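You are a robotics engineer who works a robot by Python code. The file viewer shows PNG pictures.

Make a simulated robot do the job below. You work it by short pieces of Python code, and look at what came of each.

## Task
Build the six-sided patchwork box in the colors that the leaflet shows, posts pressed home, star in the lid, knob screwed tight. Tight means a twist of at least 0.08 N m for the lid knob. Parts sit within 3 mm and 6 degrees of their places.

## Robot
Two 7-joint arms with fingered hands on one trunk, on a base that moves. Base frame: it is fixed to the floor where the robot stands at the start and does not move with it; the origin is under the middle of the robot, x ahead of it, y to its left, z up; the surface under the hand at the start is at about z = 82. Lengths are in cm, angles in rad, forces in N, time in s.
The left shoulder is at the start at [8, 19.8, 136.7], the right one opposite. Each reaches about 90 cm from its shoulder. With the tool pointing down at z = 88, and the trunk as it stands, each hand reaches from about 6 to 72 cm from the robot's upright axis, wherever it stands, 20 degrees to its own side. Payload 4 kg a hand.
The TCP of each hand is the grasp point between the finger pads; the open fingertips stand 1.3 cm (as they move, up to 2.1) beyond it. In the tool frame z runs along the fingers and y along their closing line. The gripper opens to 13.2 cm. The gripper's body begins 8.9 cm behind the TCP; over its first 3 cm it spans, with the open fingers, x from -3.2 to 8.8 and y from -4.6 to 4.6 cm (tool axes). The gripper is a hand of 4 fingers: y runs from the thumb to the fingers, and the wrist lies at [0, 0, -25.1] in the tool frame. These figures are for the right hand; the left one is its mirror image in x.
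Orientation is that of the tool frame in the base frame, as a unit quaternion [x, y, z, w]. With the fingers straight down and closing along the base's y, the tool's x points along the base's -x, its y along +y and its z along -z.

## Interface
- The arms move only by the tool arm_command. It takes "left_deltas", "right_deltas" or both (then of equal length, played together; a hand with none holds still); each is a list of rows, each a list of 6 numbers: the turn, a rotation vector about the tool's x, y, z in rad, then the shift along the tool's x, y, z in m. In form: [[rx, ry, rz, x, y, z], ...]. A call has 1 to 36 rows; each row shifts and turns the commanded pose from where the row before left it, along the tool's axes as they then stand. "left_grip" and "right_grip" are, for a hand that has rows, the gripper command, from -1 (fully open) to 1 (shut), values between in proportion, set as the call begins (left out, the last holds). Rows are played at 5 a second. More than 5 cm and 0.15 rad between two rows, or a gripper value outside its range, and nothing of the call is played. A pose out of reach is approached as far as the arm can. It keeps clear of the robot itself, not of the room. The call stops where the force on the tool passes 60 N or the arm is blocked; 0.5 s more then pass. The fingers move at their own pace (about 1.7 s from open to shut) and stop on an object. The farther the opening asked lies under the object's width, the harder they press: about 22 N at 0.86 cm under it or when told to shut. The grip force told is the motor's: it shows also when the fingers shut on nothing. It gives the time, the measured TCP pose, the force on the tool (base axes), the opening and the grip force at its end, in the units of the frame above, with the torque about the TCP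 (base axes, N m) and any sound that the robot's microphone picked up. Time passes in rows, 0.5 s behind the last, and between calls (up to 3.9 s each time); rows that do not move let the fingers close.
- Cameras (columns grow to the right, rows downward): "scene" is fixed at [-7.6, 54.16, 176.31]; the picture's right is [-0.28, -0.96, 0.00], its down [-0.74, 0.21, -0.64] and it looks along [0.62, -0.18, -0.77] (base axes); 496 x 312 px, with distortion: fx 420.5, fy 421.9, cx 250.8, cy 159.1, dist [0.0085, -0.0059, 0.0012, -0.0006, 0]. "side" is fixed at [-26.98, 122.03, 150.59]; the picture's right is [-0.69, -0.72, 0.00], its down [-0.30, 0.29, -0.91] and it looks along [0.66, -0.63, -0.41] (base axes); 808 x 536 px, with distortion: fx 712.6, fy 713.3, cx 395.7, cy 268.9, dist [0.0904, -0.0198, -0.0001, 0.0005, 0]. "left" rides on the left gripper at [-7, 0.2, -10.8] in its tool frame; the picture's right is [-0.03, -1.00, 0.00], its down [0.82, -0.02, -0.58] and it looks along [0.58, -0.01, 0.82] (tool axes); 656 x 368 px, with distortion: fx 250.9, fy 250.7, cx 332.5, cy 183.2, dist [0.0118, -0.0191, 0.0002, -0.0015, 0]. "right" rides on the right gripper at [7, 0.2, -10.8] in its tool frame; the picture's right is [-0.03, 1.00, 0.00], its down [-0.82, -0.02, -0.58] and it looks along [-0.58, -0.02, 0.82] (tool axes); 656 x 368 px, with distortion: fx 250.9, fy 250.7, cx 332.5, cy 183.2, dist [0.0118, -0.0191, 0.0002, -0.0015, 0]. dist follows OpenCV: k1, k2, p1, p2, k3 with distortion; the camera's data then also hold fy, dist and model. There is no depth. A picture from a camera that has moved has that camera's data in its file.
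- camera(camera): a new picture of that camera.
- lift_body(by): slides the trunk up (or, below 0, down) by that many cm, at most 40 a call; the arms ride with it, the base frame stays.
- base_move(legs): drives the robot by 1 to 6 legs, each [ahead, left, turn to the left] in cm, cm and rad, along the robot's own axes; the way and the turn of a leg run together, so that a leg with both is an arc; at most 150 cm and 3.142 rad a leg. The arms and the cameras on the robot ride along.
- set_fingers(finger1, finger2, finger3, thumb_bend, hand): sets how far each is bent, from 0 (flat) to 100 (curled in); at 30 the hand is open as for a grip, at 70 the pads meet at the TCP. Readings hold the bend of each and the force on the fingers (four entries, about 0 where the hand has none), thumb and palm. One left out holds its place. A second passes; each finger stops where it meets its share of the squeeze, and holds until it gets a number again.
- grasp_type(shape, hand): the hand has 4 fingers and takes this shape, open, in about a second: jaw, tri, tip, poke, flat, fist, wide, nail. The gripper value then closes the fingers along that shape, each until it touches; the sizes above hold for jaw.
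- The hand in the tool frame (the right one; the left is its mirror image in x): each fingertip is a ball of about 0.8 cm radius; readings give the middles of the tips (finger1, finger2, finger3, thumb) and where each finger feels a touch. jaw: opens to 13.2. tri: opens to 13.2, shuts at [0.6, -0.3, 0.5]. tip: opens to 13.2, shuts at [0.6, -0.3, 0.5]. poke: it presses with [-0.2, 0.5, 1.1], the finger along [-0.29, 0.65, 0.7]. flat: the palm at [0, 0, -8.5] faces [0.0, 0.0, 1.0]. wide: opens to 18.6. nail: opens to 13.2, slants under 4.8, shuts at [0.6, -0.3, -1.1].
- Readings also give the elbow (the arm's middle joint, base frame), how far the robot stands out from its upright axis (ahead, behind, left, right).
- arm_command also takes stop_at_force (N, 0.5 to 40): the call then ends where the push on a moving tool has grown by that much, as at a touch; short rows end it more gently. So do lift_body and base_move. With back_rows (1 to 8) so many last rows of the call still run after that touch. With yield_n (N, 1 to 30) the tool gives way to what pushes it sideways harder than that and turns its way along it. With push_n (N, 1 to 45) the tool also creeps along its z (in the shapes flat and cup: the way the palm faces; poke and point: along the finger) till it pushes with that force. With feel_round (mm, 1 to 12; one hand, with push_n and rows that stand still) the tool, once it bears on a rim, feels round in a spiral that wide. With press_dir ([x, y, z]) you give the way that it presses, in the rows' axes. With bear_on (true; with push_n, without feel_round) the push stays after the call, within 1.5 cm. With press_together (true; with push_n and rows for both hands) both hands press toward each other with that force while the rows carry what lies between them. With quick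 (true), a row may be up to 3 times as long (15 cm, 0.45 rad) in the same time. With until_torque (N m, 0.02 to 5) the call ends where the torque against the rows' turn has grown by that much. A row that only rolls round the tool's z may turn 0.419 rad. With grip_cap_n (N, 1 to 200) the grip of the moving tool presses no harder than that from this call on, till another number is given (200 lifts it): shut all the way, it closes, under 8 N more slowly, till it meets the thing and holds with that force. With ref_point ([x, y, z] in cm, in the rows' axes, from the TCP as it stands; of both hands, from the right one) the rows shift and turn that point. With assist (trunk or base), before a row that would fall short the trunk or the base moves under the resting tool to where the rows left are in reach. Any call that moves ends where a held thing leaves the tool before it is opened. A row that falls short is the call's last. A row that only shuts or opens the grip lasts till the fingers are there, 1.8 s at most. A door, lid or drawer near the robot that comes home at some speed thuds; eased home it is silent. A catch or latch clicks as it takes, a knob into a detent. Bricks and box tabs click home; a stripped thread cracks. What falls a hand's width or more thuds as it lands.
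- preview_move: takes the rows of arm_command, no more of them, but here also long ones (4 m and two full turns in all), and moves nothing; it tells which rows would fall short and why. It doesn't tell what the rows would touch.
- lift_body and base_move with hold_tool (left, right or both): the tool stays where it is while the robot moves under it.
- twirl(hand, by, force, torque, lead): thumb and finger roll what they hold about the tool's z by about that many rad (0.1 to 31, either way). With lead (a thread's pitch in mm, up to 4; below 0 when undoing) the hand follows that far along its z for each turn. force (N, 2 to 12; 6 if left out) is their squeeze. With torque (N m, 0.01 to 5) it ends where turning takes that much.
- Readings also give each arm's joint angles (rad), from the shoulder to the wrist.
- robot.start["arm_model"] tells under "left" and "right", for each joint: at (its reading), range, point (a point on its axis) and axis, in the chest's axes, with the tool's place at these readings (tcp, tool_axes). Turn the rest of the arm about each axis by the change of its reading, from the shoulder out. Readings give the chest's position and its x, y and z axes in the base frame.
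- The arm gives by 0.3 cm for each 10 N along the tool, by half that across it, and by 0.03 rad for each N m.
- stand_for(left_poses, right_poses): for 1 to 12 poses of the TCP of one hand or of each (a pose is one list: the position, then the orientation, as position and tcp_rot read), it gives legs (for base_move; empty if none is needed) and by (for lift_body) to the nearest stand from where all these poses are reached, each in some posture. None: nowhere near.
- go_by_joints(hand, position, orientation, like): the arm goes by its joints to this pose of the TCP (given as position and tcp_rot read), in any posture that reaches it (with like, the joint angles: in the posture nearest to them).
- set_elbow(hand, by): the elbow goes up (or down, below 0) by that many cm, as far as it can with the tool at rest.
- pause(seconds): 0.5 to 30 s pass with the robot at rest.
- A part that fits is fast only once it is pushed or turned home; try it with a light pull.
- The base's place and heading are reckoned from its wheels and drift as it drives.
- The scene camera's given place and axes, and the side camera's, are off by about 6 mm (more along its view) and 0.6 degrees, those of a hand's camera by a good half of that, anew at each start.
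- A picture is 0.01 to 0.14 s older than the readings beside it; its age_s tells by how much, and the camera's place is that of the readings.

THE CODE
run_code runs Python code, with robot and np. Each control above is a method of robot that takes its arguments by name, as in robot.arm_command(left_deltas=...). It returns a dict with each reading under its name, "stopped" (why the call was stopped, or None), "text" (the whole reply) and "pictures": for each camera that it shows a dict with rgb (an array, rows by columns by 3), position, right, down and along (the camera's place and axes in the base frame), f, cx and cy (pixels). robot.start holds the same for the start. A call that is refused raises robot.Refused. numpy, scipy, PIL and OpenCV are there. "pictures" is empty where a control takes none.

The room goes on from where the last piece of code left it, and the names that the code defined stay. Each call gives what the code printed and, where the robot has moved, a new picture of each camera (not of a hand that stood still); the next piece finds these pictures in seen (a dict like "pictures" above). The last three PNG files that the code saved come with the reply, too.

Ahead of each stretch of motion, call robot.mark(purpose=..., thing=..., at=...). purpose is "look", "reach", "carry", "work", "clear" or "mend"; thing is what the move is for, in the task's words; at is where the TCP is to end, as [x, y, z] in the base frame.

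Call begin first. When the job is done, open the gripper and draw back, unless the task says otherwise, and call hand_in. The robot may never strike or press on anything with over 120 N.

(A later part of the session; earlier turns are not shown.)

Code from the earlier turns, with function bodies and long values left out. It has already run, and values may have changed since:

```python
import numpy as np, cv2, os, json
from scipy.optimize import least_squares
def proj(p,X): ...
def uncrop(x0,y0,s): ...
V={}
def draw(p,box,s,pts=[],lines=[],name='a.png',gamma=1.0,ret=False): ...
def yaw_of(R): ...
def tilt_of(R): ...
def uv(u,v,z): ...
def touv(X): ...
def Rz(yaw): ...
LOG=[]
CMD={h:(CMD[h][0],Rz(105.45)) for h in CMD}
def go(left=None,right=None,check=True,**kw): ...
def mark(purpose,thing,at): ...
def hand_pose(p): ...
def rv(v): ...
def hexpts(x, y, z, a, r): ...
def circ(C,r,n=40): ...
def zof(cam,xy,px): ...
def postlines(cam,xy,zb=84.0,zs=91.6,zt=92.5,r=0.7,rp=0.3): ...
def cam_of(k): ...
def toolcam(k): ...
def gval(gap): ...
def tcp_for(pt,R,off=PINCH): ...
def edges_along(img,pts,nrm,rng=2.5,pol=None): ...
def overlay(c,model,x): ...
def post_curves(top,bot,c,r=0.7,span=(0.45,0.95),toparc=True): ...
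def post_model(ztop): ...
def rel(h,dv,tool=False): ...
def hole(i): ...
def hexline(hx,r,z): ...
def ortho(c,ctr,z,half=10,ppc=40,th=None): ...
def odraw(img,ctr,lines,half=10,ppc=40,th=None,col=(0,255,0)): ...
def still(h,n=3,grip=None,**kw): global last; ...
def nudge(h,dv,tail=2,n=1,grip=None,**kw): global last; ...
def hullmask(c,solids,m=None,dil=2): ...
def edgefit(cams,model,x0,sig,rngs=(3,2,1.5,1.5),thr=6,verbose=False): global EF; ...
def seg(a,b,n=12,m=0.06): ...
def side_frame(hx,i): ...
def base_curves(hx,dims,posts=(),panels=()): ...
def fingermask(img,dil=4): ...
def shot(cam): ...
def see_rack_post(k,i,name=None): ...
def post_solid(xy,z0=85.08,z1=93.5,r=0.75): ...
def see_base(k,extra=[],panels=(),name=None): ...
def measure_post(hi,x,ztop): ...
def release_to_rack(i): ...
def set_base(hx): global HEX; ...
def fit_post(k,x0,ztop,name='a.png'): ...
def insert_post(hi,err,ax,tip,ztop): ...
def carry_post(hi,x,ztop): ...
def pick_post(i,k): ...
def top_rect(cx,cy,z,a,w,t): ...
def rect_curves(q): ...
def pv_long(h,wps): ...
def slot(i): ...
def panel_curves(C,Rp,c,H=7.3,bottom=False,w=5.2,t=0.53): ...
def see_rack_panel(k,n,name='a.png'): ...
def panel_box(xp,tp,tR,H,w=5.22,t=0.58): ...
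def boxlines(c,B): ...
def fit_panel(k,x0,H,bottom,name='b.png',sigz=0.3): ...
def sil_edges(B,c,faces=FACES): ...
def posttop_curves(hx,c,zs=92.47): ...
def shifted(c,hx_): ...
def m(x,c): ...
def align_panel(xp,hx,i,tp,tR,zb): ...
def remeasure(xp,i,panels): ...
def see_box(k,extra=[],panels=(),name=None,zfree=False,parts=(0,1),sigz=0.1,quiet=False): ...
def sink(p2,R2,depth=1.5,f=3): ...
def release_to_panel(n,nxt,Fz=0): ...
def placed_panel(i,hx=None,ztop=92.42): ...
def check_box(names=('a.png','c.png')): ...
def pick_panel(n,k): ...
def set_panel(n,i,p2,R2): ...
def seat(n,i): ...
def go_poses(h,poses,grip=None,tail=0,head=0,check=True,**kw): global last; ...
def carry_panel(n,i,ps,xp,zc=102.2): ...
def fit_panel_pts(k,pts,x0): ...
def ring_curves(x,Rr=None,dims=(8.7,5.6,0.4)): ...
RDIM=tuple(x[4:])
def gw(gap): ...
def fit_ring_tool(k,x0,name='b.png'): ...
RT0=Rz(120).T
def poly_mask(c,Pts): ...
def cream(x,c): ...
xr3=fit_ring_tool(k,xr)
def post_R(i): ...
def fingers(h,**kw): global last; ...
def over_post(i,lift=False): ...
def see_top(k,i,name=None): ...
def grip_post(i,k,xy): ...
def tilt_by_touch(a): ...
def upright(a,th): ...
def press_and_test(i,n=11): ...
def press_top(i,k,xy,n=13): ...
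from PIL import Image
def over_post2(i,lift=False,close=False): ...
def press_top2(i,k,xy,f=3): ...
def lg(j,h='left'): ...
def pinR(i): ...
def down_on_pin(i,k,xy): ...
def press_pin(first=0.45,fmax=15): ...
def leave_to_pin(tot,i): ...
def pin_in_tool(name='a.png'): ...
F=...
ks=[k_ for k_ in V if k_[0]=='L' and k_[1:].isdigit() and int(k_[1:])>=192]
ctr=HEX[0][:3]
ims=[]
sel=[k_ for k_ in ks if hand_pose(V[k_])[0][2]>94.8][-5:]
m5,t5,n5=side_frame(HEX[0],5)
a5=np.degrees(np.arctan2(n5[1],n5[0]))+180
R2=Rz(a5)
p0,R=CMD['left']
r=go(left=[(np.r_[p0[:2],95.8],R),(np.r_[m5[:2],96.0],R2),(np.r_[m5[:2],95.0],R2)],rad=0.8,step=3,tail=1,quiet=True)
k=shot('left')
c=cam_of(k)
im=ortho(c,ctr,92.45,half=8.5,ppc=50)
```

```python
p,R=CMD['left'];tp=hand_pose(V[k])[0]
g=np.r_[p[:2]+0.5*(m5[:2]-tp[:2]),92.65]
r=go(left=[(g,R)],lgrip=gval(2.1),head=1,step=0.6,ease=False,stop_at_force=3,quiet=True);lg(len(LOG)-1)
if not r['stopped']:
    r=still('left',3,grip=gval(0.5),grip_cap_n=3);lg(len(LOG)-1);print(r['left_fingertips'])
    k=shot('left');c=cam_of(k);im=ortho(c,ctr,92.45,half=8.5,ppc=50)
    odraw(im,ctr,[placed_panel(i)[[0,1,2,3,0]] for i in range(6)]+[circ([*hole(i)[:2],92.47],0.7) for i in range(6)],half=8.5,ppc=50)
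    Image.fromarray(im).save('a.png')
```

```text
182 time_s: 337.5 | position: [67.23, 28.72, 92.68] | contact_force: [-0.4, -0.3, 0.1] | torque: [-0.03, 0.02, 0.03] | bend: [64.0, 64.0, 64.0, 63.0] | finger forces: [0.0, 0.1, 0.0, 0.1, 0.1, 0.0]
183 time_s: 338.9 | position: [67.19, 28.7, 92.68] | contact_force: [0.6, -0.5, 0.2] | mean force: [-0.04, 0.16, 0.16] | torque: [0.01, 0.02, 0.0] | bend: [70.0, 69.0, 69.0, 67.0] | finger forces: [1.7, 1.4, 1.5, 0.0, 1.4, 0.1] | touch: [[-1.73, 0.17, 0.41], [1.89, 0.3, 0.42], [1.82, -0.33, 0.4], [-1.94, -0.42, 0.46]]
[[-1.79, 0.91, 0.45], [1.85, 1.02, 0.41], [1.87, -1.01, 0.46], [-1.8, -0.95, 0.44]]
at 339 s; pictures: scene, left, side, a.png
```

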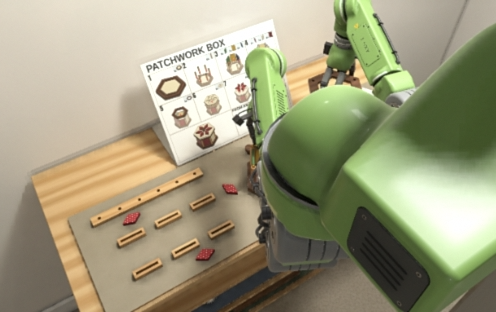

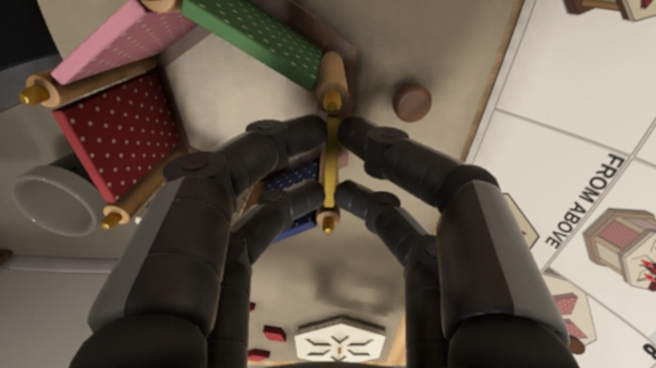

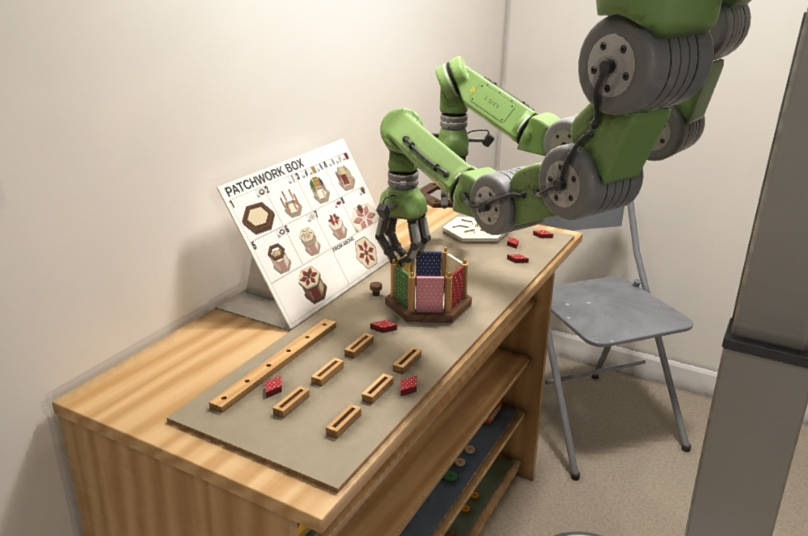

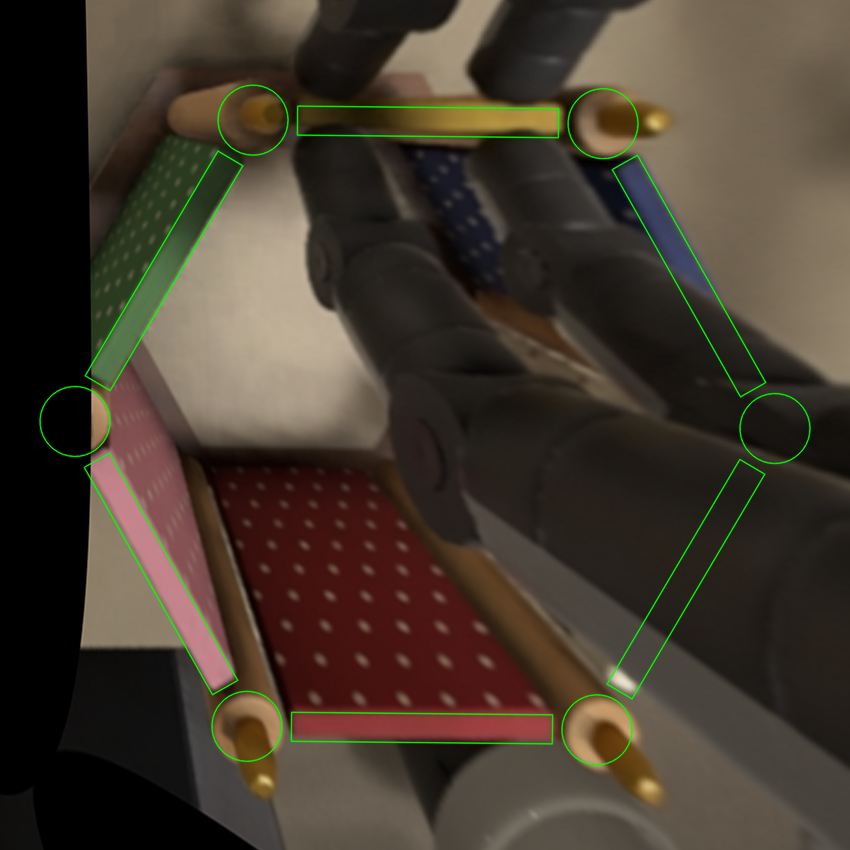

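```python
mark("clear","yellow panel",rel('left',[0,0,3])[0])
r=go(left=[rel('left',[0,0,3.2])],lgrip=gval(2.2),head=3,step=2,quiet=True,grip_cap_n=200);print(r.get('heard'))
k=shot('left');c=cam_of(k);im=ortho(c,ctr,92.45,half=8.5,ppc=50)
odraw(im,ctr,[placed_panel(i)[[0,1,2,3,0]] for i in range(6)]+[circ([*hole(i)[:2],92.47],0.7) for i in range(6)],half=8.5,ppc=50)
Image.fromarray(im).save('a.png')
kr=shot('right');xr4=fit_ring_tool(kr,xr3)
```

```text
None
ring in tool [ 0.02  -0.048 -0.17 ] [0.002 1.062 0.051] n 274 med 0.17
at 341 s; pictures: scene, left, side, a.png, b.png
```

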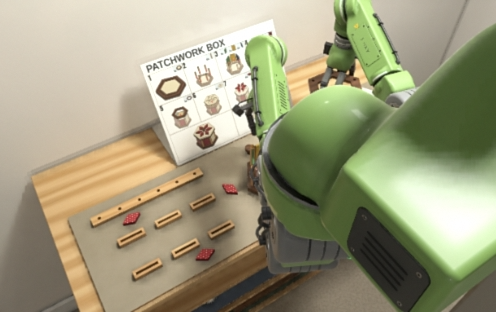

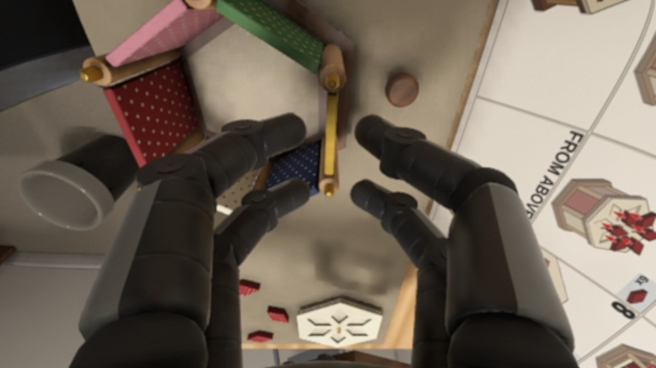

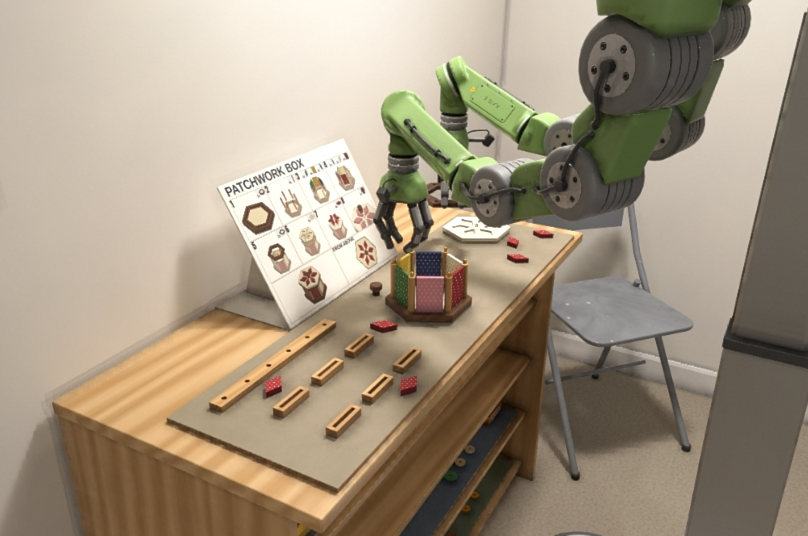

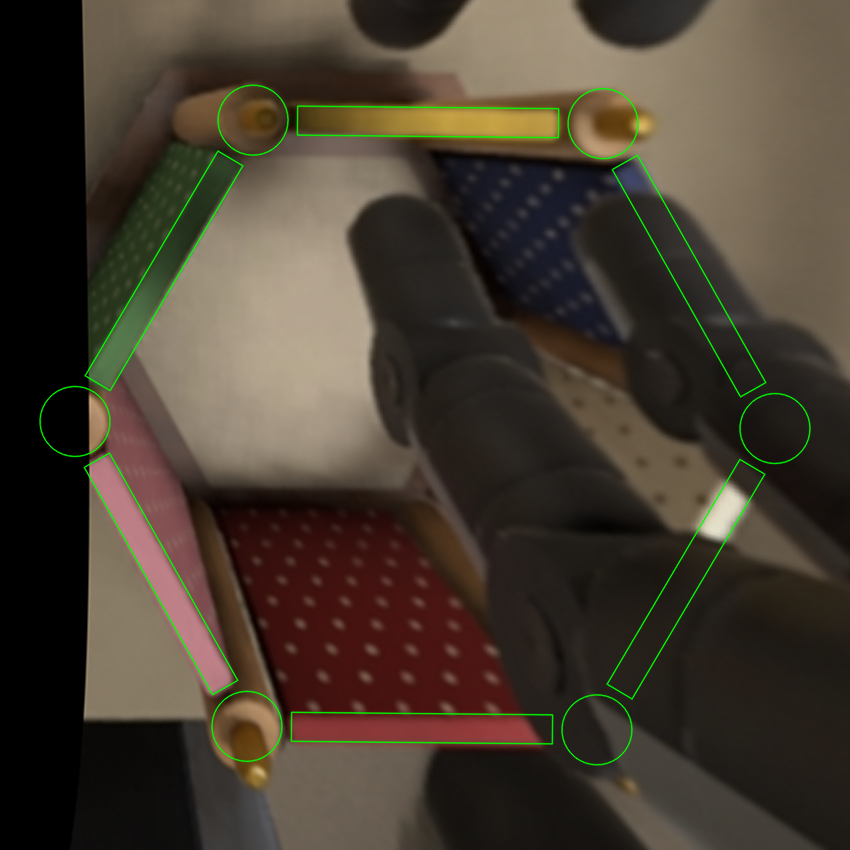

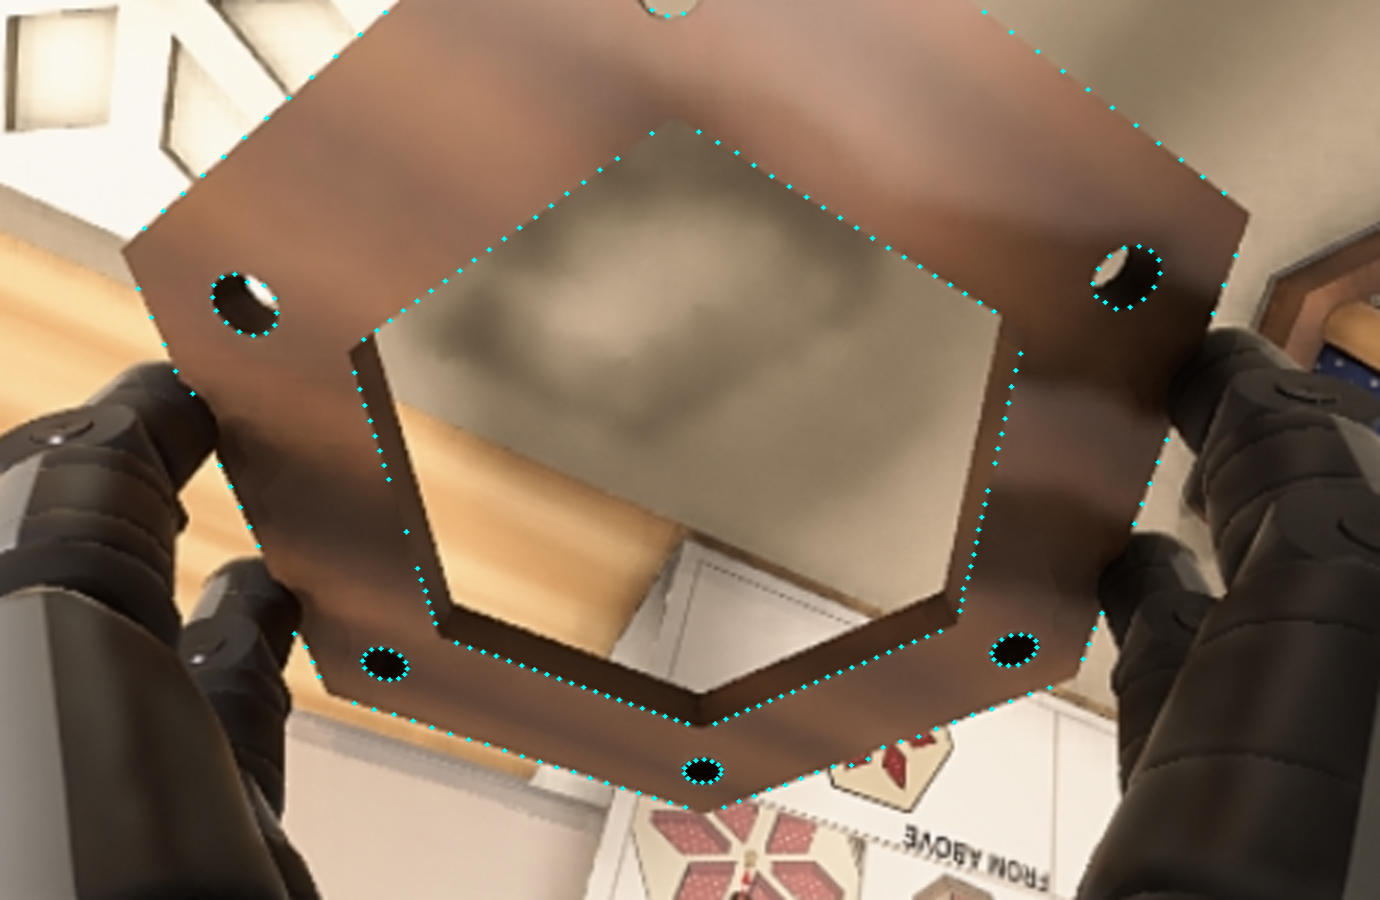

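```python
def ring_goal(xr,hx,ztop):
    Rt=rv(xr[3:6])@RT0
    best=min((abs((yaw_of(rv([0,0,hx[3]+j*np.pi/3])@Rt.T)-135+180)%360-180),j) for j in range(6))[1]
    R=rv([0,0,hx[3]+best*np.pi/3])@Rt.T
    return np.r_[hx[:2],ztop]-R@xr[:3],R
gp,gR=ring_goal(xr4,HEX[0],95.25);print(gp,yaw_of(gR),tilt_of(gR))
mark("carry","ring",gp-[0,0,1.7])
p,R=CMD['left']
r=go(left=[(np.r_[p[:2],97.5],R),(uv(1,27,98),Rz(195.6))],right=[(np.r_[gp[:2],97.6],gR),(gp,gR)],rad=2.0,step=3.5,tail=2)
kr=shot('right');xr5=fit_ring_tool(kr,xr4,name=None)
c=cam_of(kr);tp,tR=hand_pose(V[kr])
Cw=tp+tR@xr5[:3];Rw=tR@rv(xr5[3:6])@RT0
inner=Cw+(hexpts(0,0,0,0,5.5))@Rw.T;inner2=inner-[0,0,1.0]
mk=poly_mask(c,inner)&poly_mask(c,inner2)
c['mask']=(1-cv2.erode(mk,np.ones((5,5),np.uint8)))|hullmask(c,[placed_panel(i) for i in (1,2,3)],dil=1)
xb=edgefit([c],cream,[*HEX[0][:2],HEX[0][3],0],[.3,.3,.03,.05],rngs=(4,2,1.5),verbose=True)
print('ring',Cw,'base-ring',xb[:2]-Cw[:2],'yaw base %.2f ring %.2f'%(np.degrees(xb[2]),np.degrees(np.arctan2(Rw[1,0],Rw[0,0]))%60),'tilt',np.degrees(Rw[:2,2]))
draw(c,(150,0,520,260),4,EF['pts'][0],overlay(c,cream,xb),name='a.png')
```

```text
[61.35  27.166 95.08 ] 135.07499200776644 [0.749 0.753]
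left rows 10 cmd [55.244 53.45  98.   ] est-cmd [ 1.877 -4.136 -0.033] yaw 195.54 tilt [ 0.189 -0.222]
right rows 10 cmd [61.35  27.166 95.08 ] est-cmd [ 1.207 -2.307  2.659] yaw 135.47 tilt [0.796 0.207]
t=343.6 stopped=stopped in row 10 (right hand): the held thing left the tool; the commanded pose is now the measured one
 left pos [57.18, 49.24, 97.91] F [-0.7, 0.0, 0.0] T [-0.01, 0.02, 0.0] gap 2.13 gf 0.0 ff [0.1, 0.0, 0.0, 0.0, 0.1, 0.1]
 right pos [62.59, 24.92, 97.73] F [0.3, -0.8, -0.2] T [0.02, 0.04, 0.0] gap 12.2 gf 11.1 ff [0.0, 0.1, 0.0, 0.0, 0.0, 0.0]
  left joints allow a turn about the tool's z of: [2.094, -4.189]
  right joints allow a turn about the tool's z of: [2.793, -3.491]
  stopped in row 10 (right hand): the held thing left the tool; the commanded pose is now the measured one
ring in tool [ 0.037 -0.082 -0.119] [-4.416  4.089 -0.531] n 112 med 0.65
fit [61.516 27.026  0.266 -0.075] n 54 med res px 0.18
ring [62.587 24.775 97.859] base-ring [-1.071  2.252] yaw base 15.23 ring 16.09 tilt [ 5.213 -0.359]
at 344 s; pictures: scene, right, left, side, a.png
```

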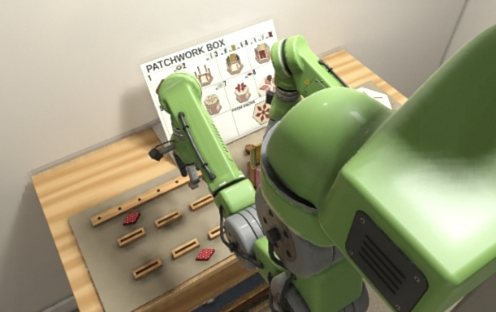

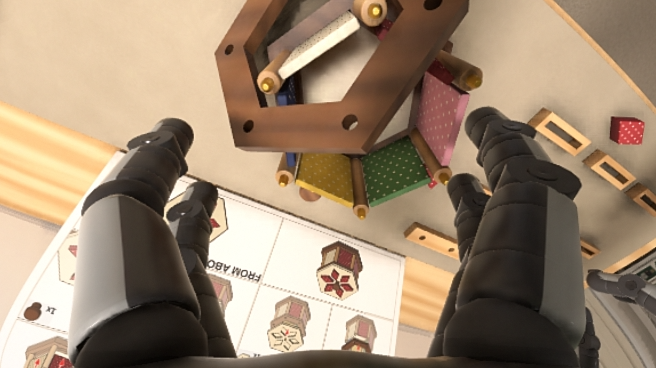

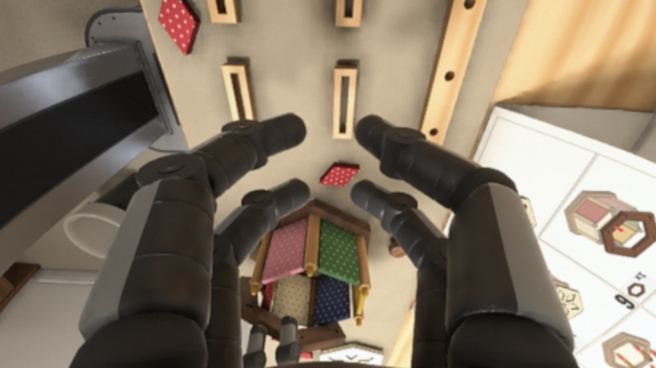

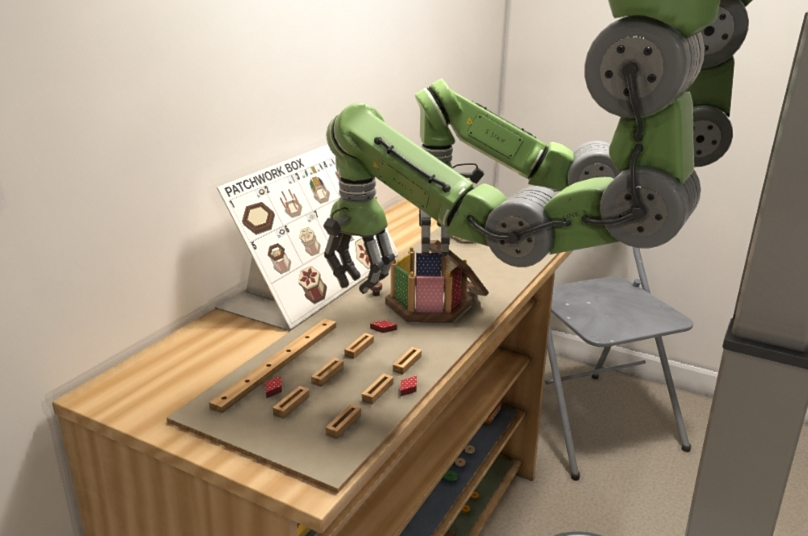

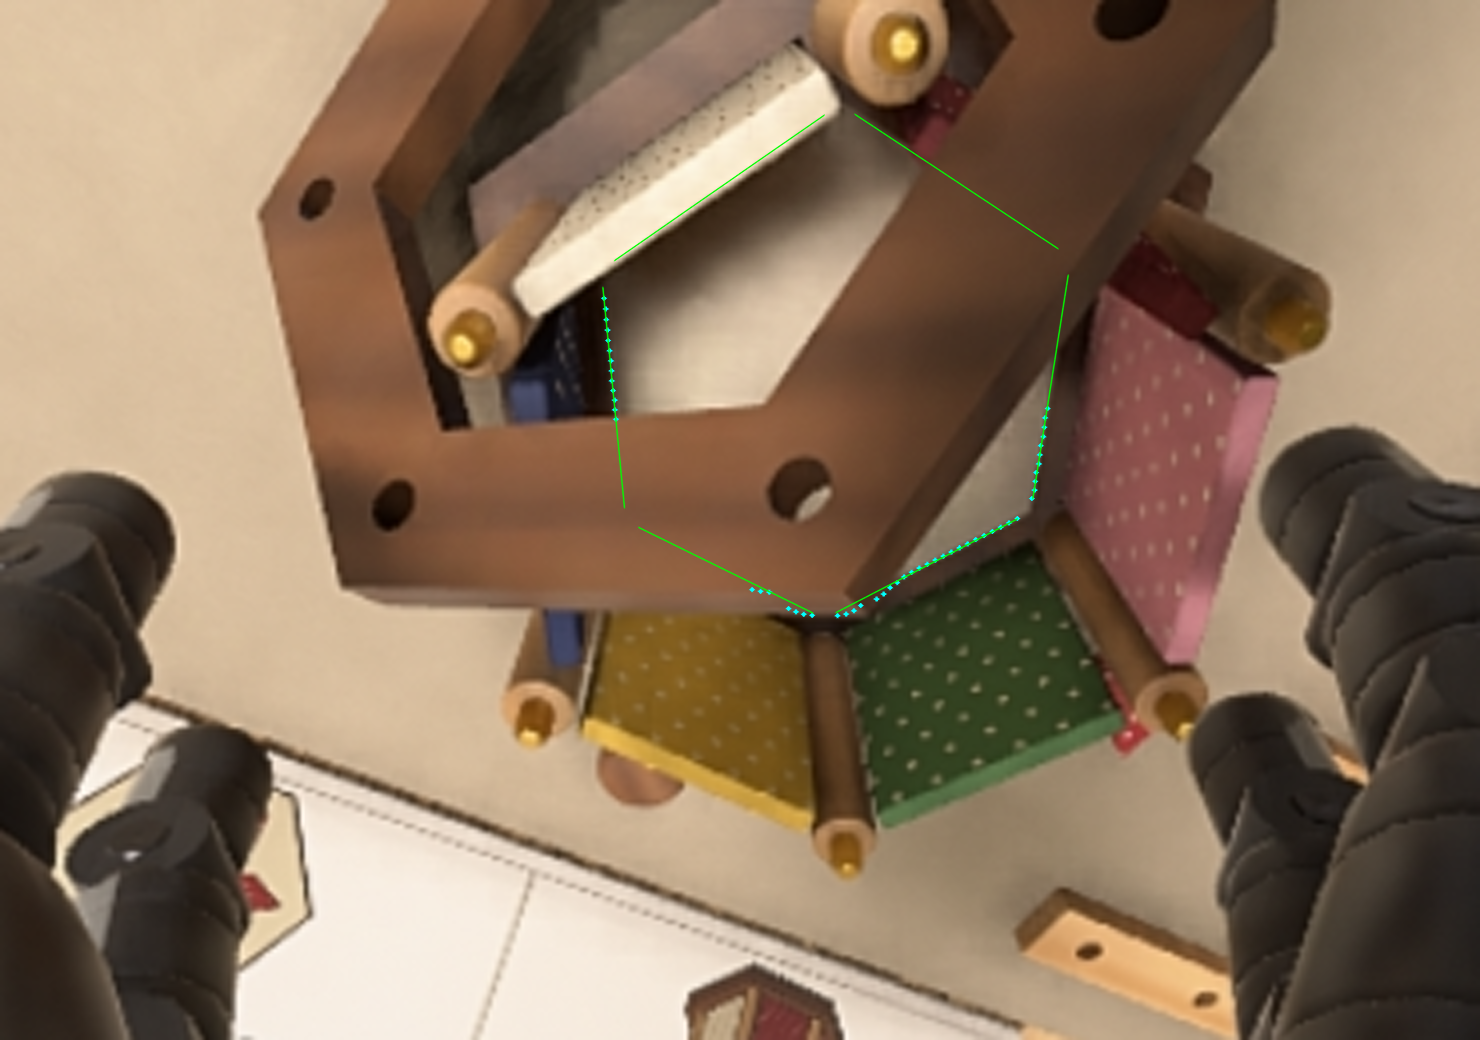

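```python
print([l for l in LOG[-1].split('\n') if 'heard' in l or 'right' in l])
ks_=shot('side');kl=shot('left');kr=shot('right');kc=shot('scene')
C=cam_of(ks_);q=proj(C,np.r_[HEX[0][:2],89])[0]
draw(C,(q[0]-60,q[1]-55,q[0]+80,q[1]+55),9,[],[],name='a.png',gamma=0.8)
draw(cam_of(kl),(220,190,400,368),6,[],[],name='b.png',gamma=0.8)
draw(cam_of(kr),(190,0,510,240),4,[],[],name='c.png',gamma=0.8)
print(ks_,kl,kr,kc)
```

```text
['right_position: [62.59, 24.92, 97.73]', 'right_tcp_rot: [-0.386, 0.922, -0.001, 0.006]', 'right_contact_force: [0.3, -0.8, -0.2]', 'right_torque: [0.02, 0.04, 0.0]', 'right_finger_gap: 12.2', 'right_finger_force: 11.1', 'right_shape: wide', 'right_bend: [36.0, 36.0, 36.0, 33.0]', 'right_finger forces: [0.0, 0.1, 0.0, 0.0, 0.0, 0.0]', 'right_fingertips: [[1.8, 6.28, 0.82], [-1.8, 6.38, 0.82], [-1.81, -6.4, 0.93], [1.78, -6.79, 0.84]]', 'right_joint angles: [-0.318, -0.11, 0.986, 1.168, 1.944, 2.747, 0.171]', 'right_elbow: [38.08, 8.83, 112.46]', "right joints allow a turn about the tool's z of: [2.793, -3.491]", 'stopped in row 10 (right hand): the held thing left the tool; the commanded pose is now the measured one']
side209 L210 R211 scene212
at 344 s; pictures: a.png, b.png, c.png
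```

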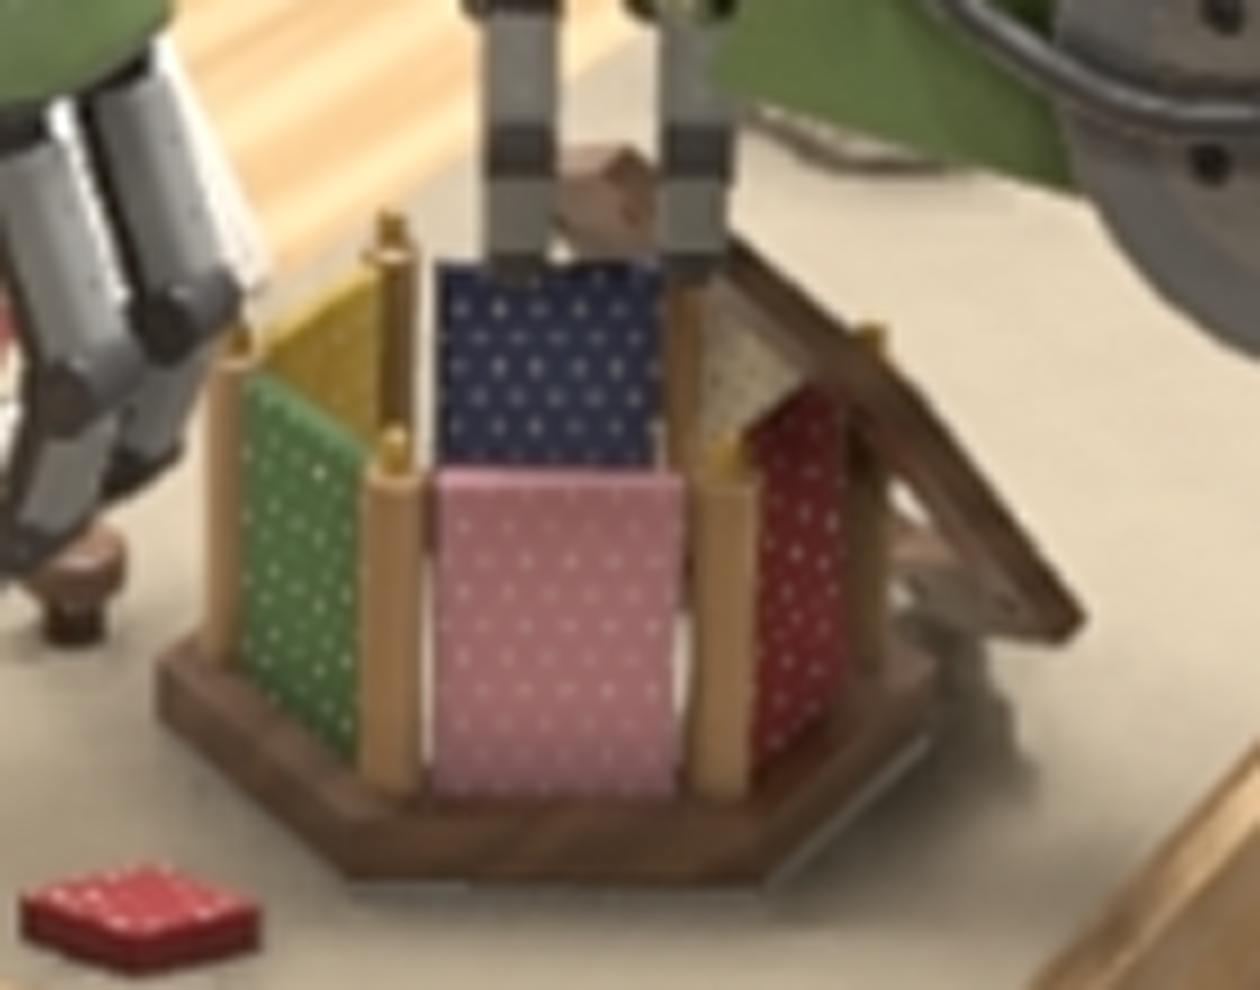

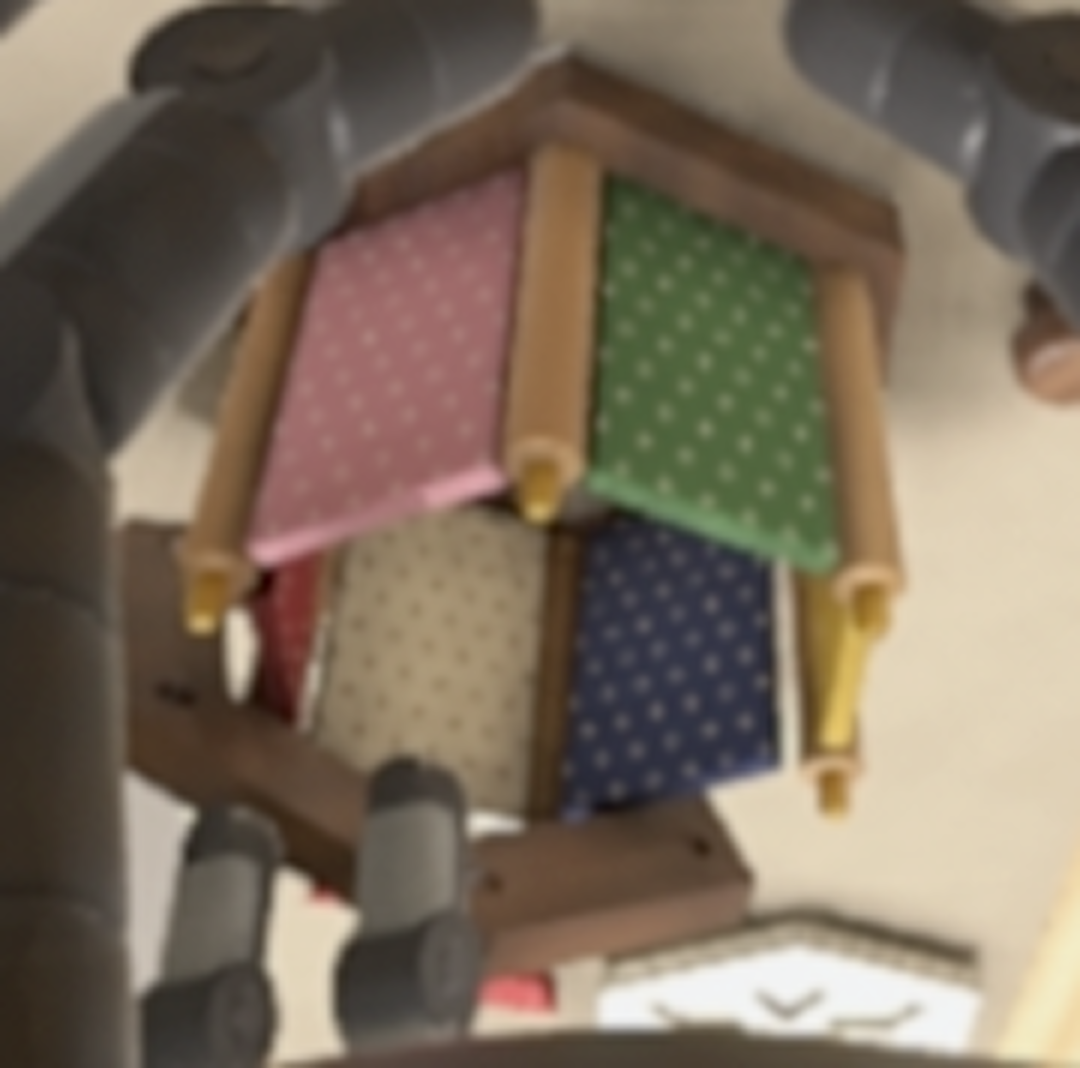

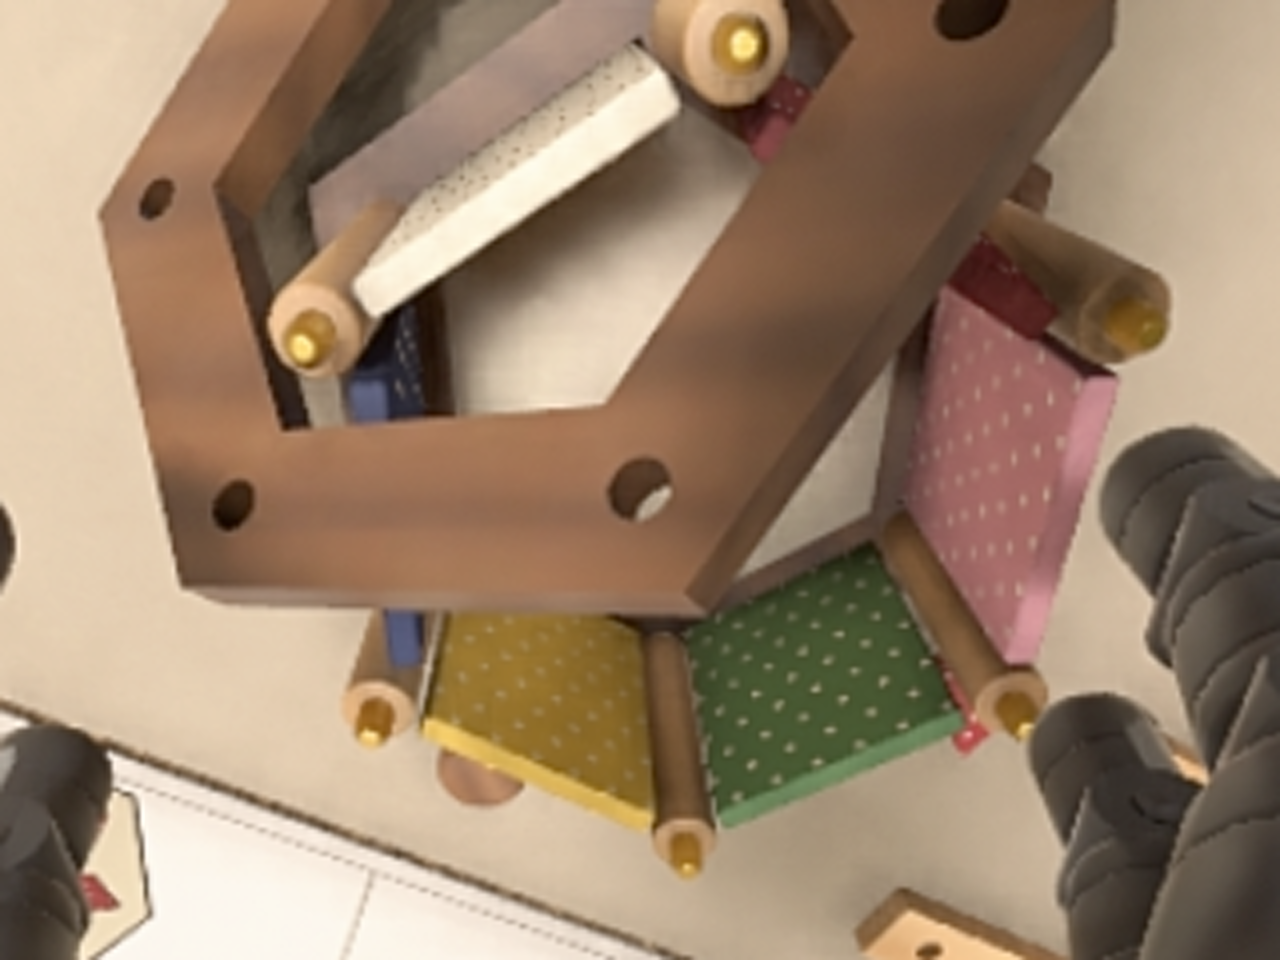

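```python
cR=cam_of(kr);cS=cam_of(ks_);cL=cam_of(kl)
un=uncrop(190,0,4)
H=hexpts(0,0,0,0,7.0);O=hexpts(0,0,0,0,RDIM[0]);I=hexpts(0,0,0,0,RDIM[1])
obs=[(157,198),(233,503),(640,488),(970,10),(101,213),(180,585),(688,594),(216,186),(283,431),(607,404),(850,40)]
px=np.array([un(*o) for o in obs])
best=None
for idx in ([0,1,2,3],[3,2,1,0]):
    Pm=np.vstack([H[idx],O[idx[:3]],I[idx]])
    for yaw0 in np.arange(0,360,60):
        s=least_squares(lambda x:(proj(cR,x[:3]+Pm@rv(x[3:]).T)-px).ravel(),[61,19,91,0,0,np.radians(yaw0)])
        if rv(s.x[3:])[2,2]>0 and (best is None or s.cost<best.cost): best=s
print(best.x,best.cost)
def ring_wire(x,th=1.0):
    Rm=rv(x[3:6]);L=[]
    for q in (O,I):
        for z in (0,-th): L.append(x[:3]+(q[[0,1,2,3,4,5,0]]+[0,0,z])@Rm.T)
    return L
def mring(x,c):
    return ring_curves(x[:3],rv(x[3:6]),RDIM)
cR['mask']=fingermask(cR['rgb'])
xg=edgefit([cR],mring,best.x,[.5,.5,.5,.1,.1,.1],rngs=(3,2,1.5),verbose=True)
Rg=rv(xg[3:]);print('normal',Rg[:,2],'tilt',np.degrees(np.arccos(Rg[2,2])),'dir',np.degrees(np.arctan2(Rg[1,2],Rg[0,2])))
print('corners uv',touv(xg[:3]+O@Rg.T))
q=proj(cS,np.r_[HEX[0][:2],89])[0]
box=[placed_panel(i)[[0,1,2,3,0]] for i in range(6)]+[circ([*hole(i)[:2],92.47],0.7) for i in range(6)]
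draw(cS,(q[0]-60,q[1]-55,q[0]+80,q[1]+55),9,[],[proj(cS,l) for l in ring_wire(xg)+box],name='a.png',gamma=0.8)
draw(cL,(220,190,400,368),6,[],[proj(cL,l) for l in ring_wire(xg)+box],name='b.png',gamma=0.8)
draw(cR,(190,0,510,240),4,[],[proj(cR,l) for l in ring_wire(xg)+box],name='c.png',gamma=0.8)
```

```text
[59.709 20.314 90.429 -0.175 -1.302  2.61 ] 3.514549075975451
fit [59.698 20.285 90.497 -0.17  -1.303  2.609] n 185 med res px 0.17
normal [-0.2   -0.774  0.6  ] tilt 53.09612570402312 dir -104.49259855587535
corners uv [[ -8.804  -0.203  93.885]
 [ -1.098  -1.657  97.354]
 [  4.076  -7.596  93.966]
 [  1.545 -12.08   87.11 ]
 [ -6.16  -10.625  83.641]
 [-11.334  -4.686  87.029]]
at 344 s; pictures: a.png, b.png, c.png
```

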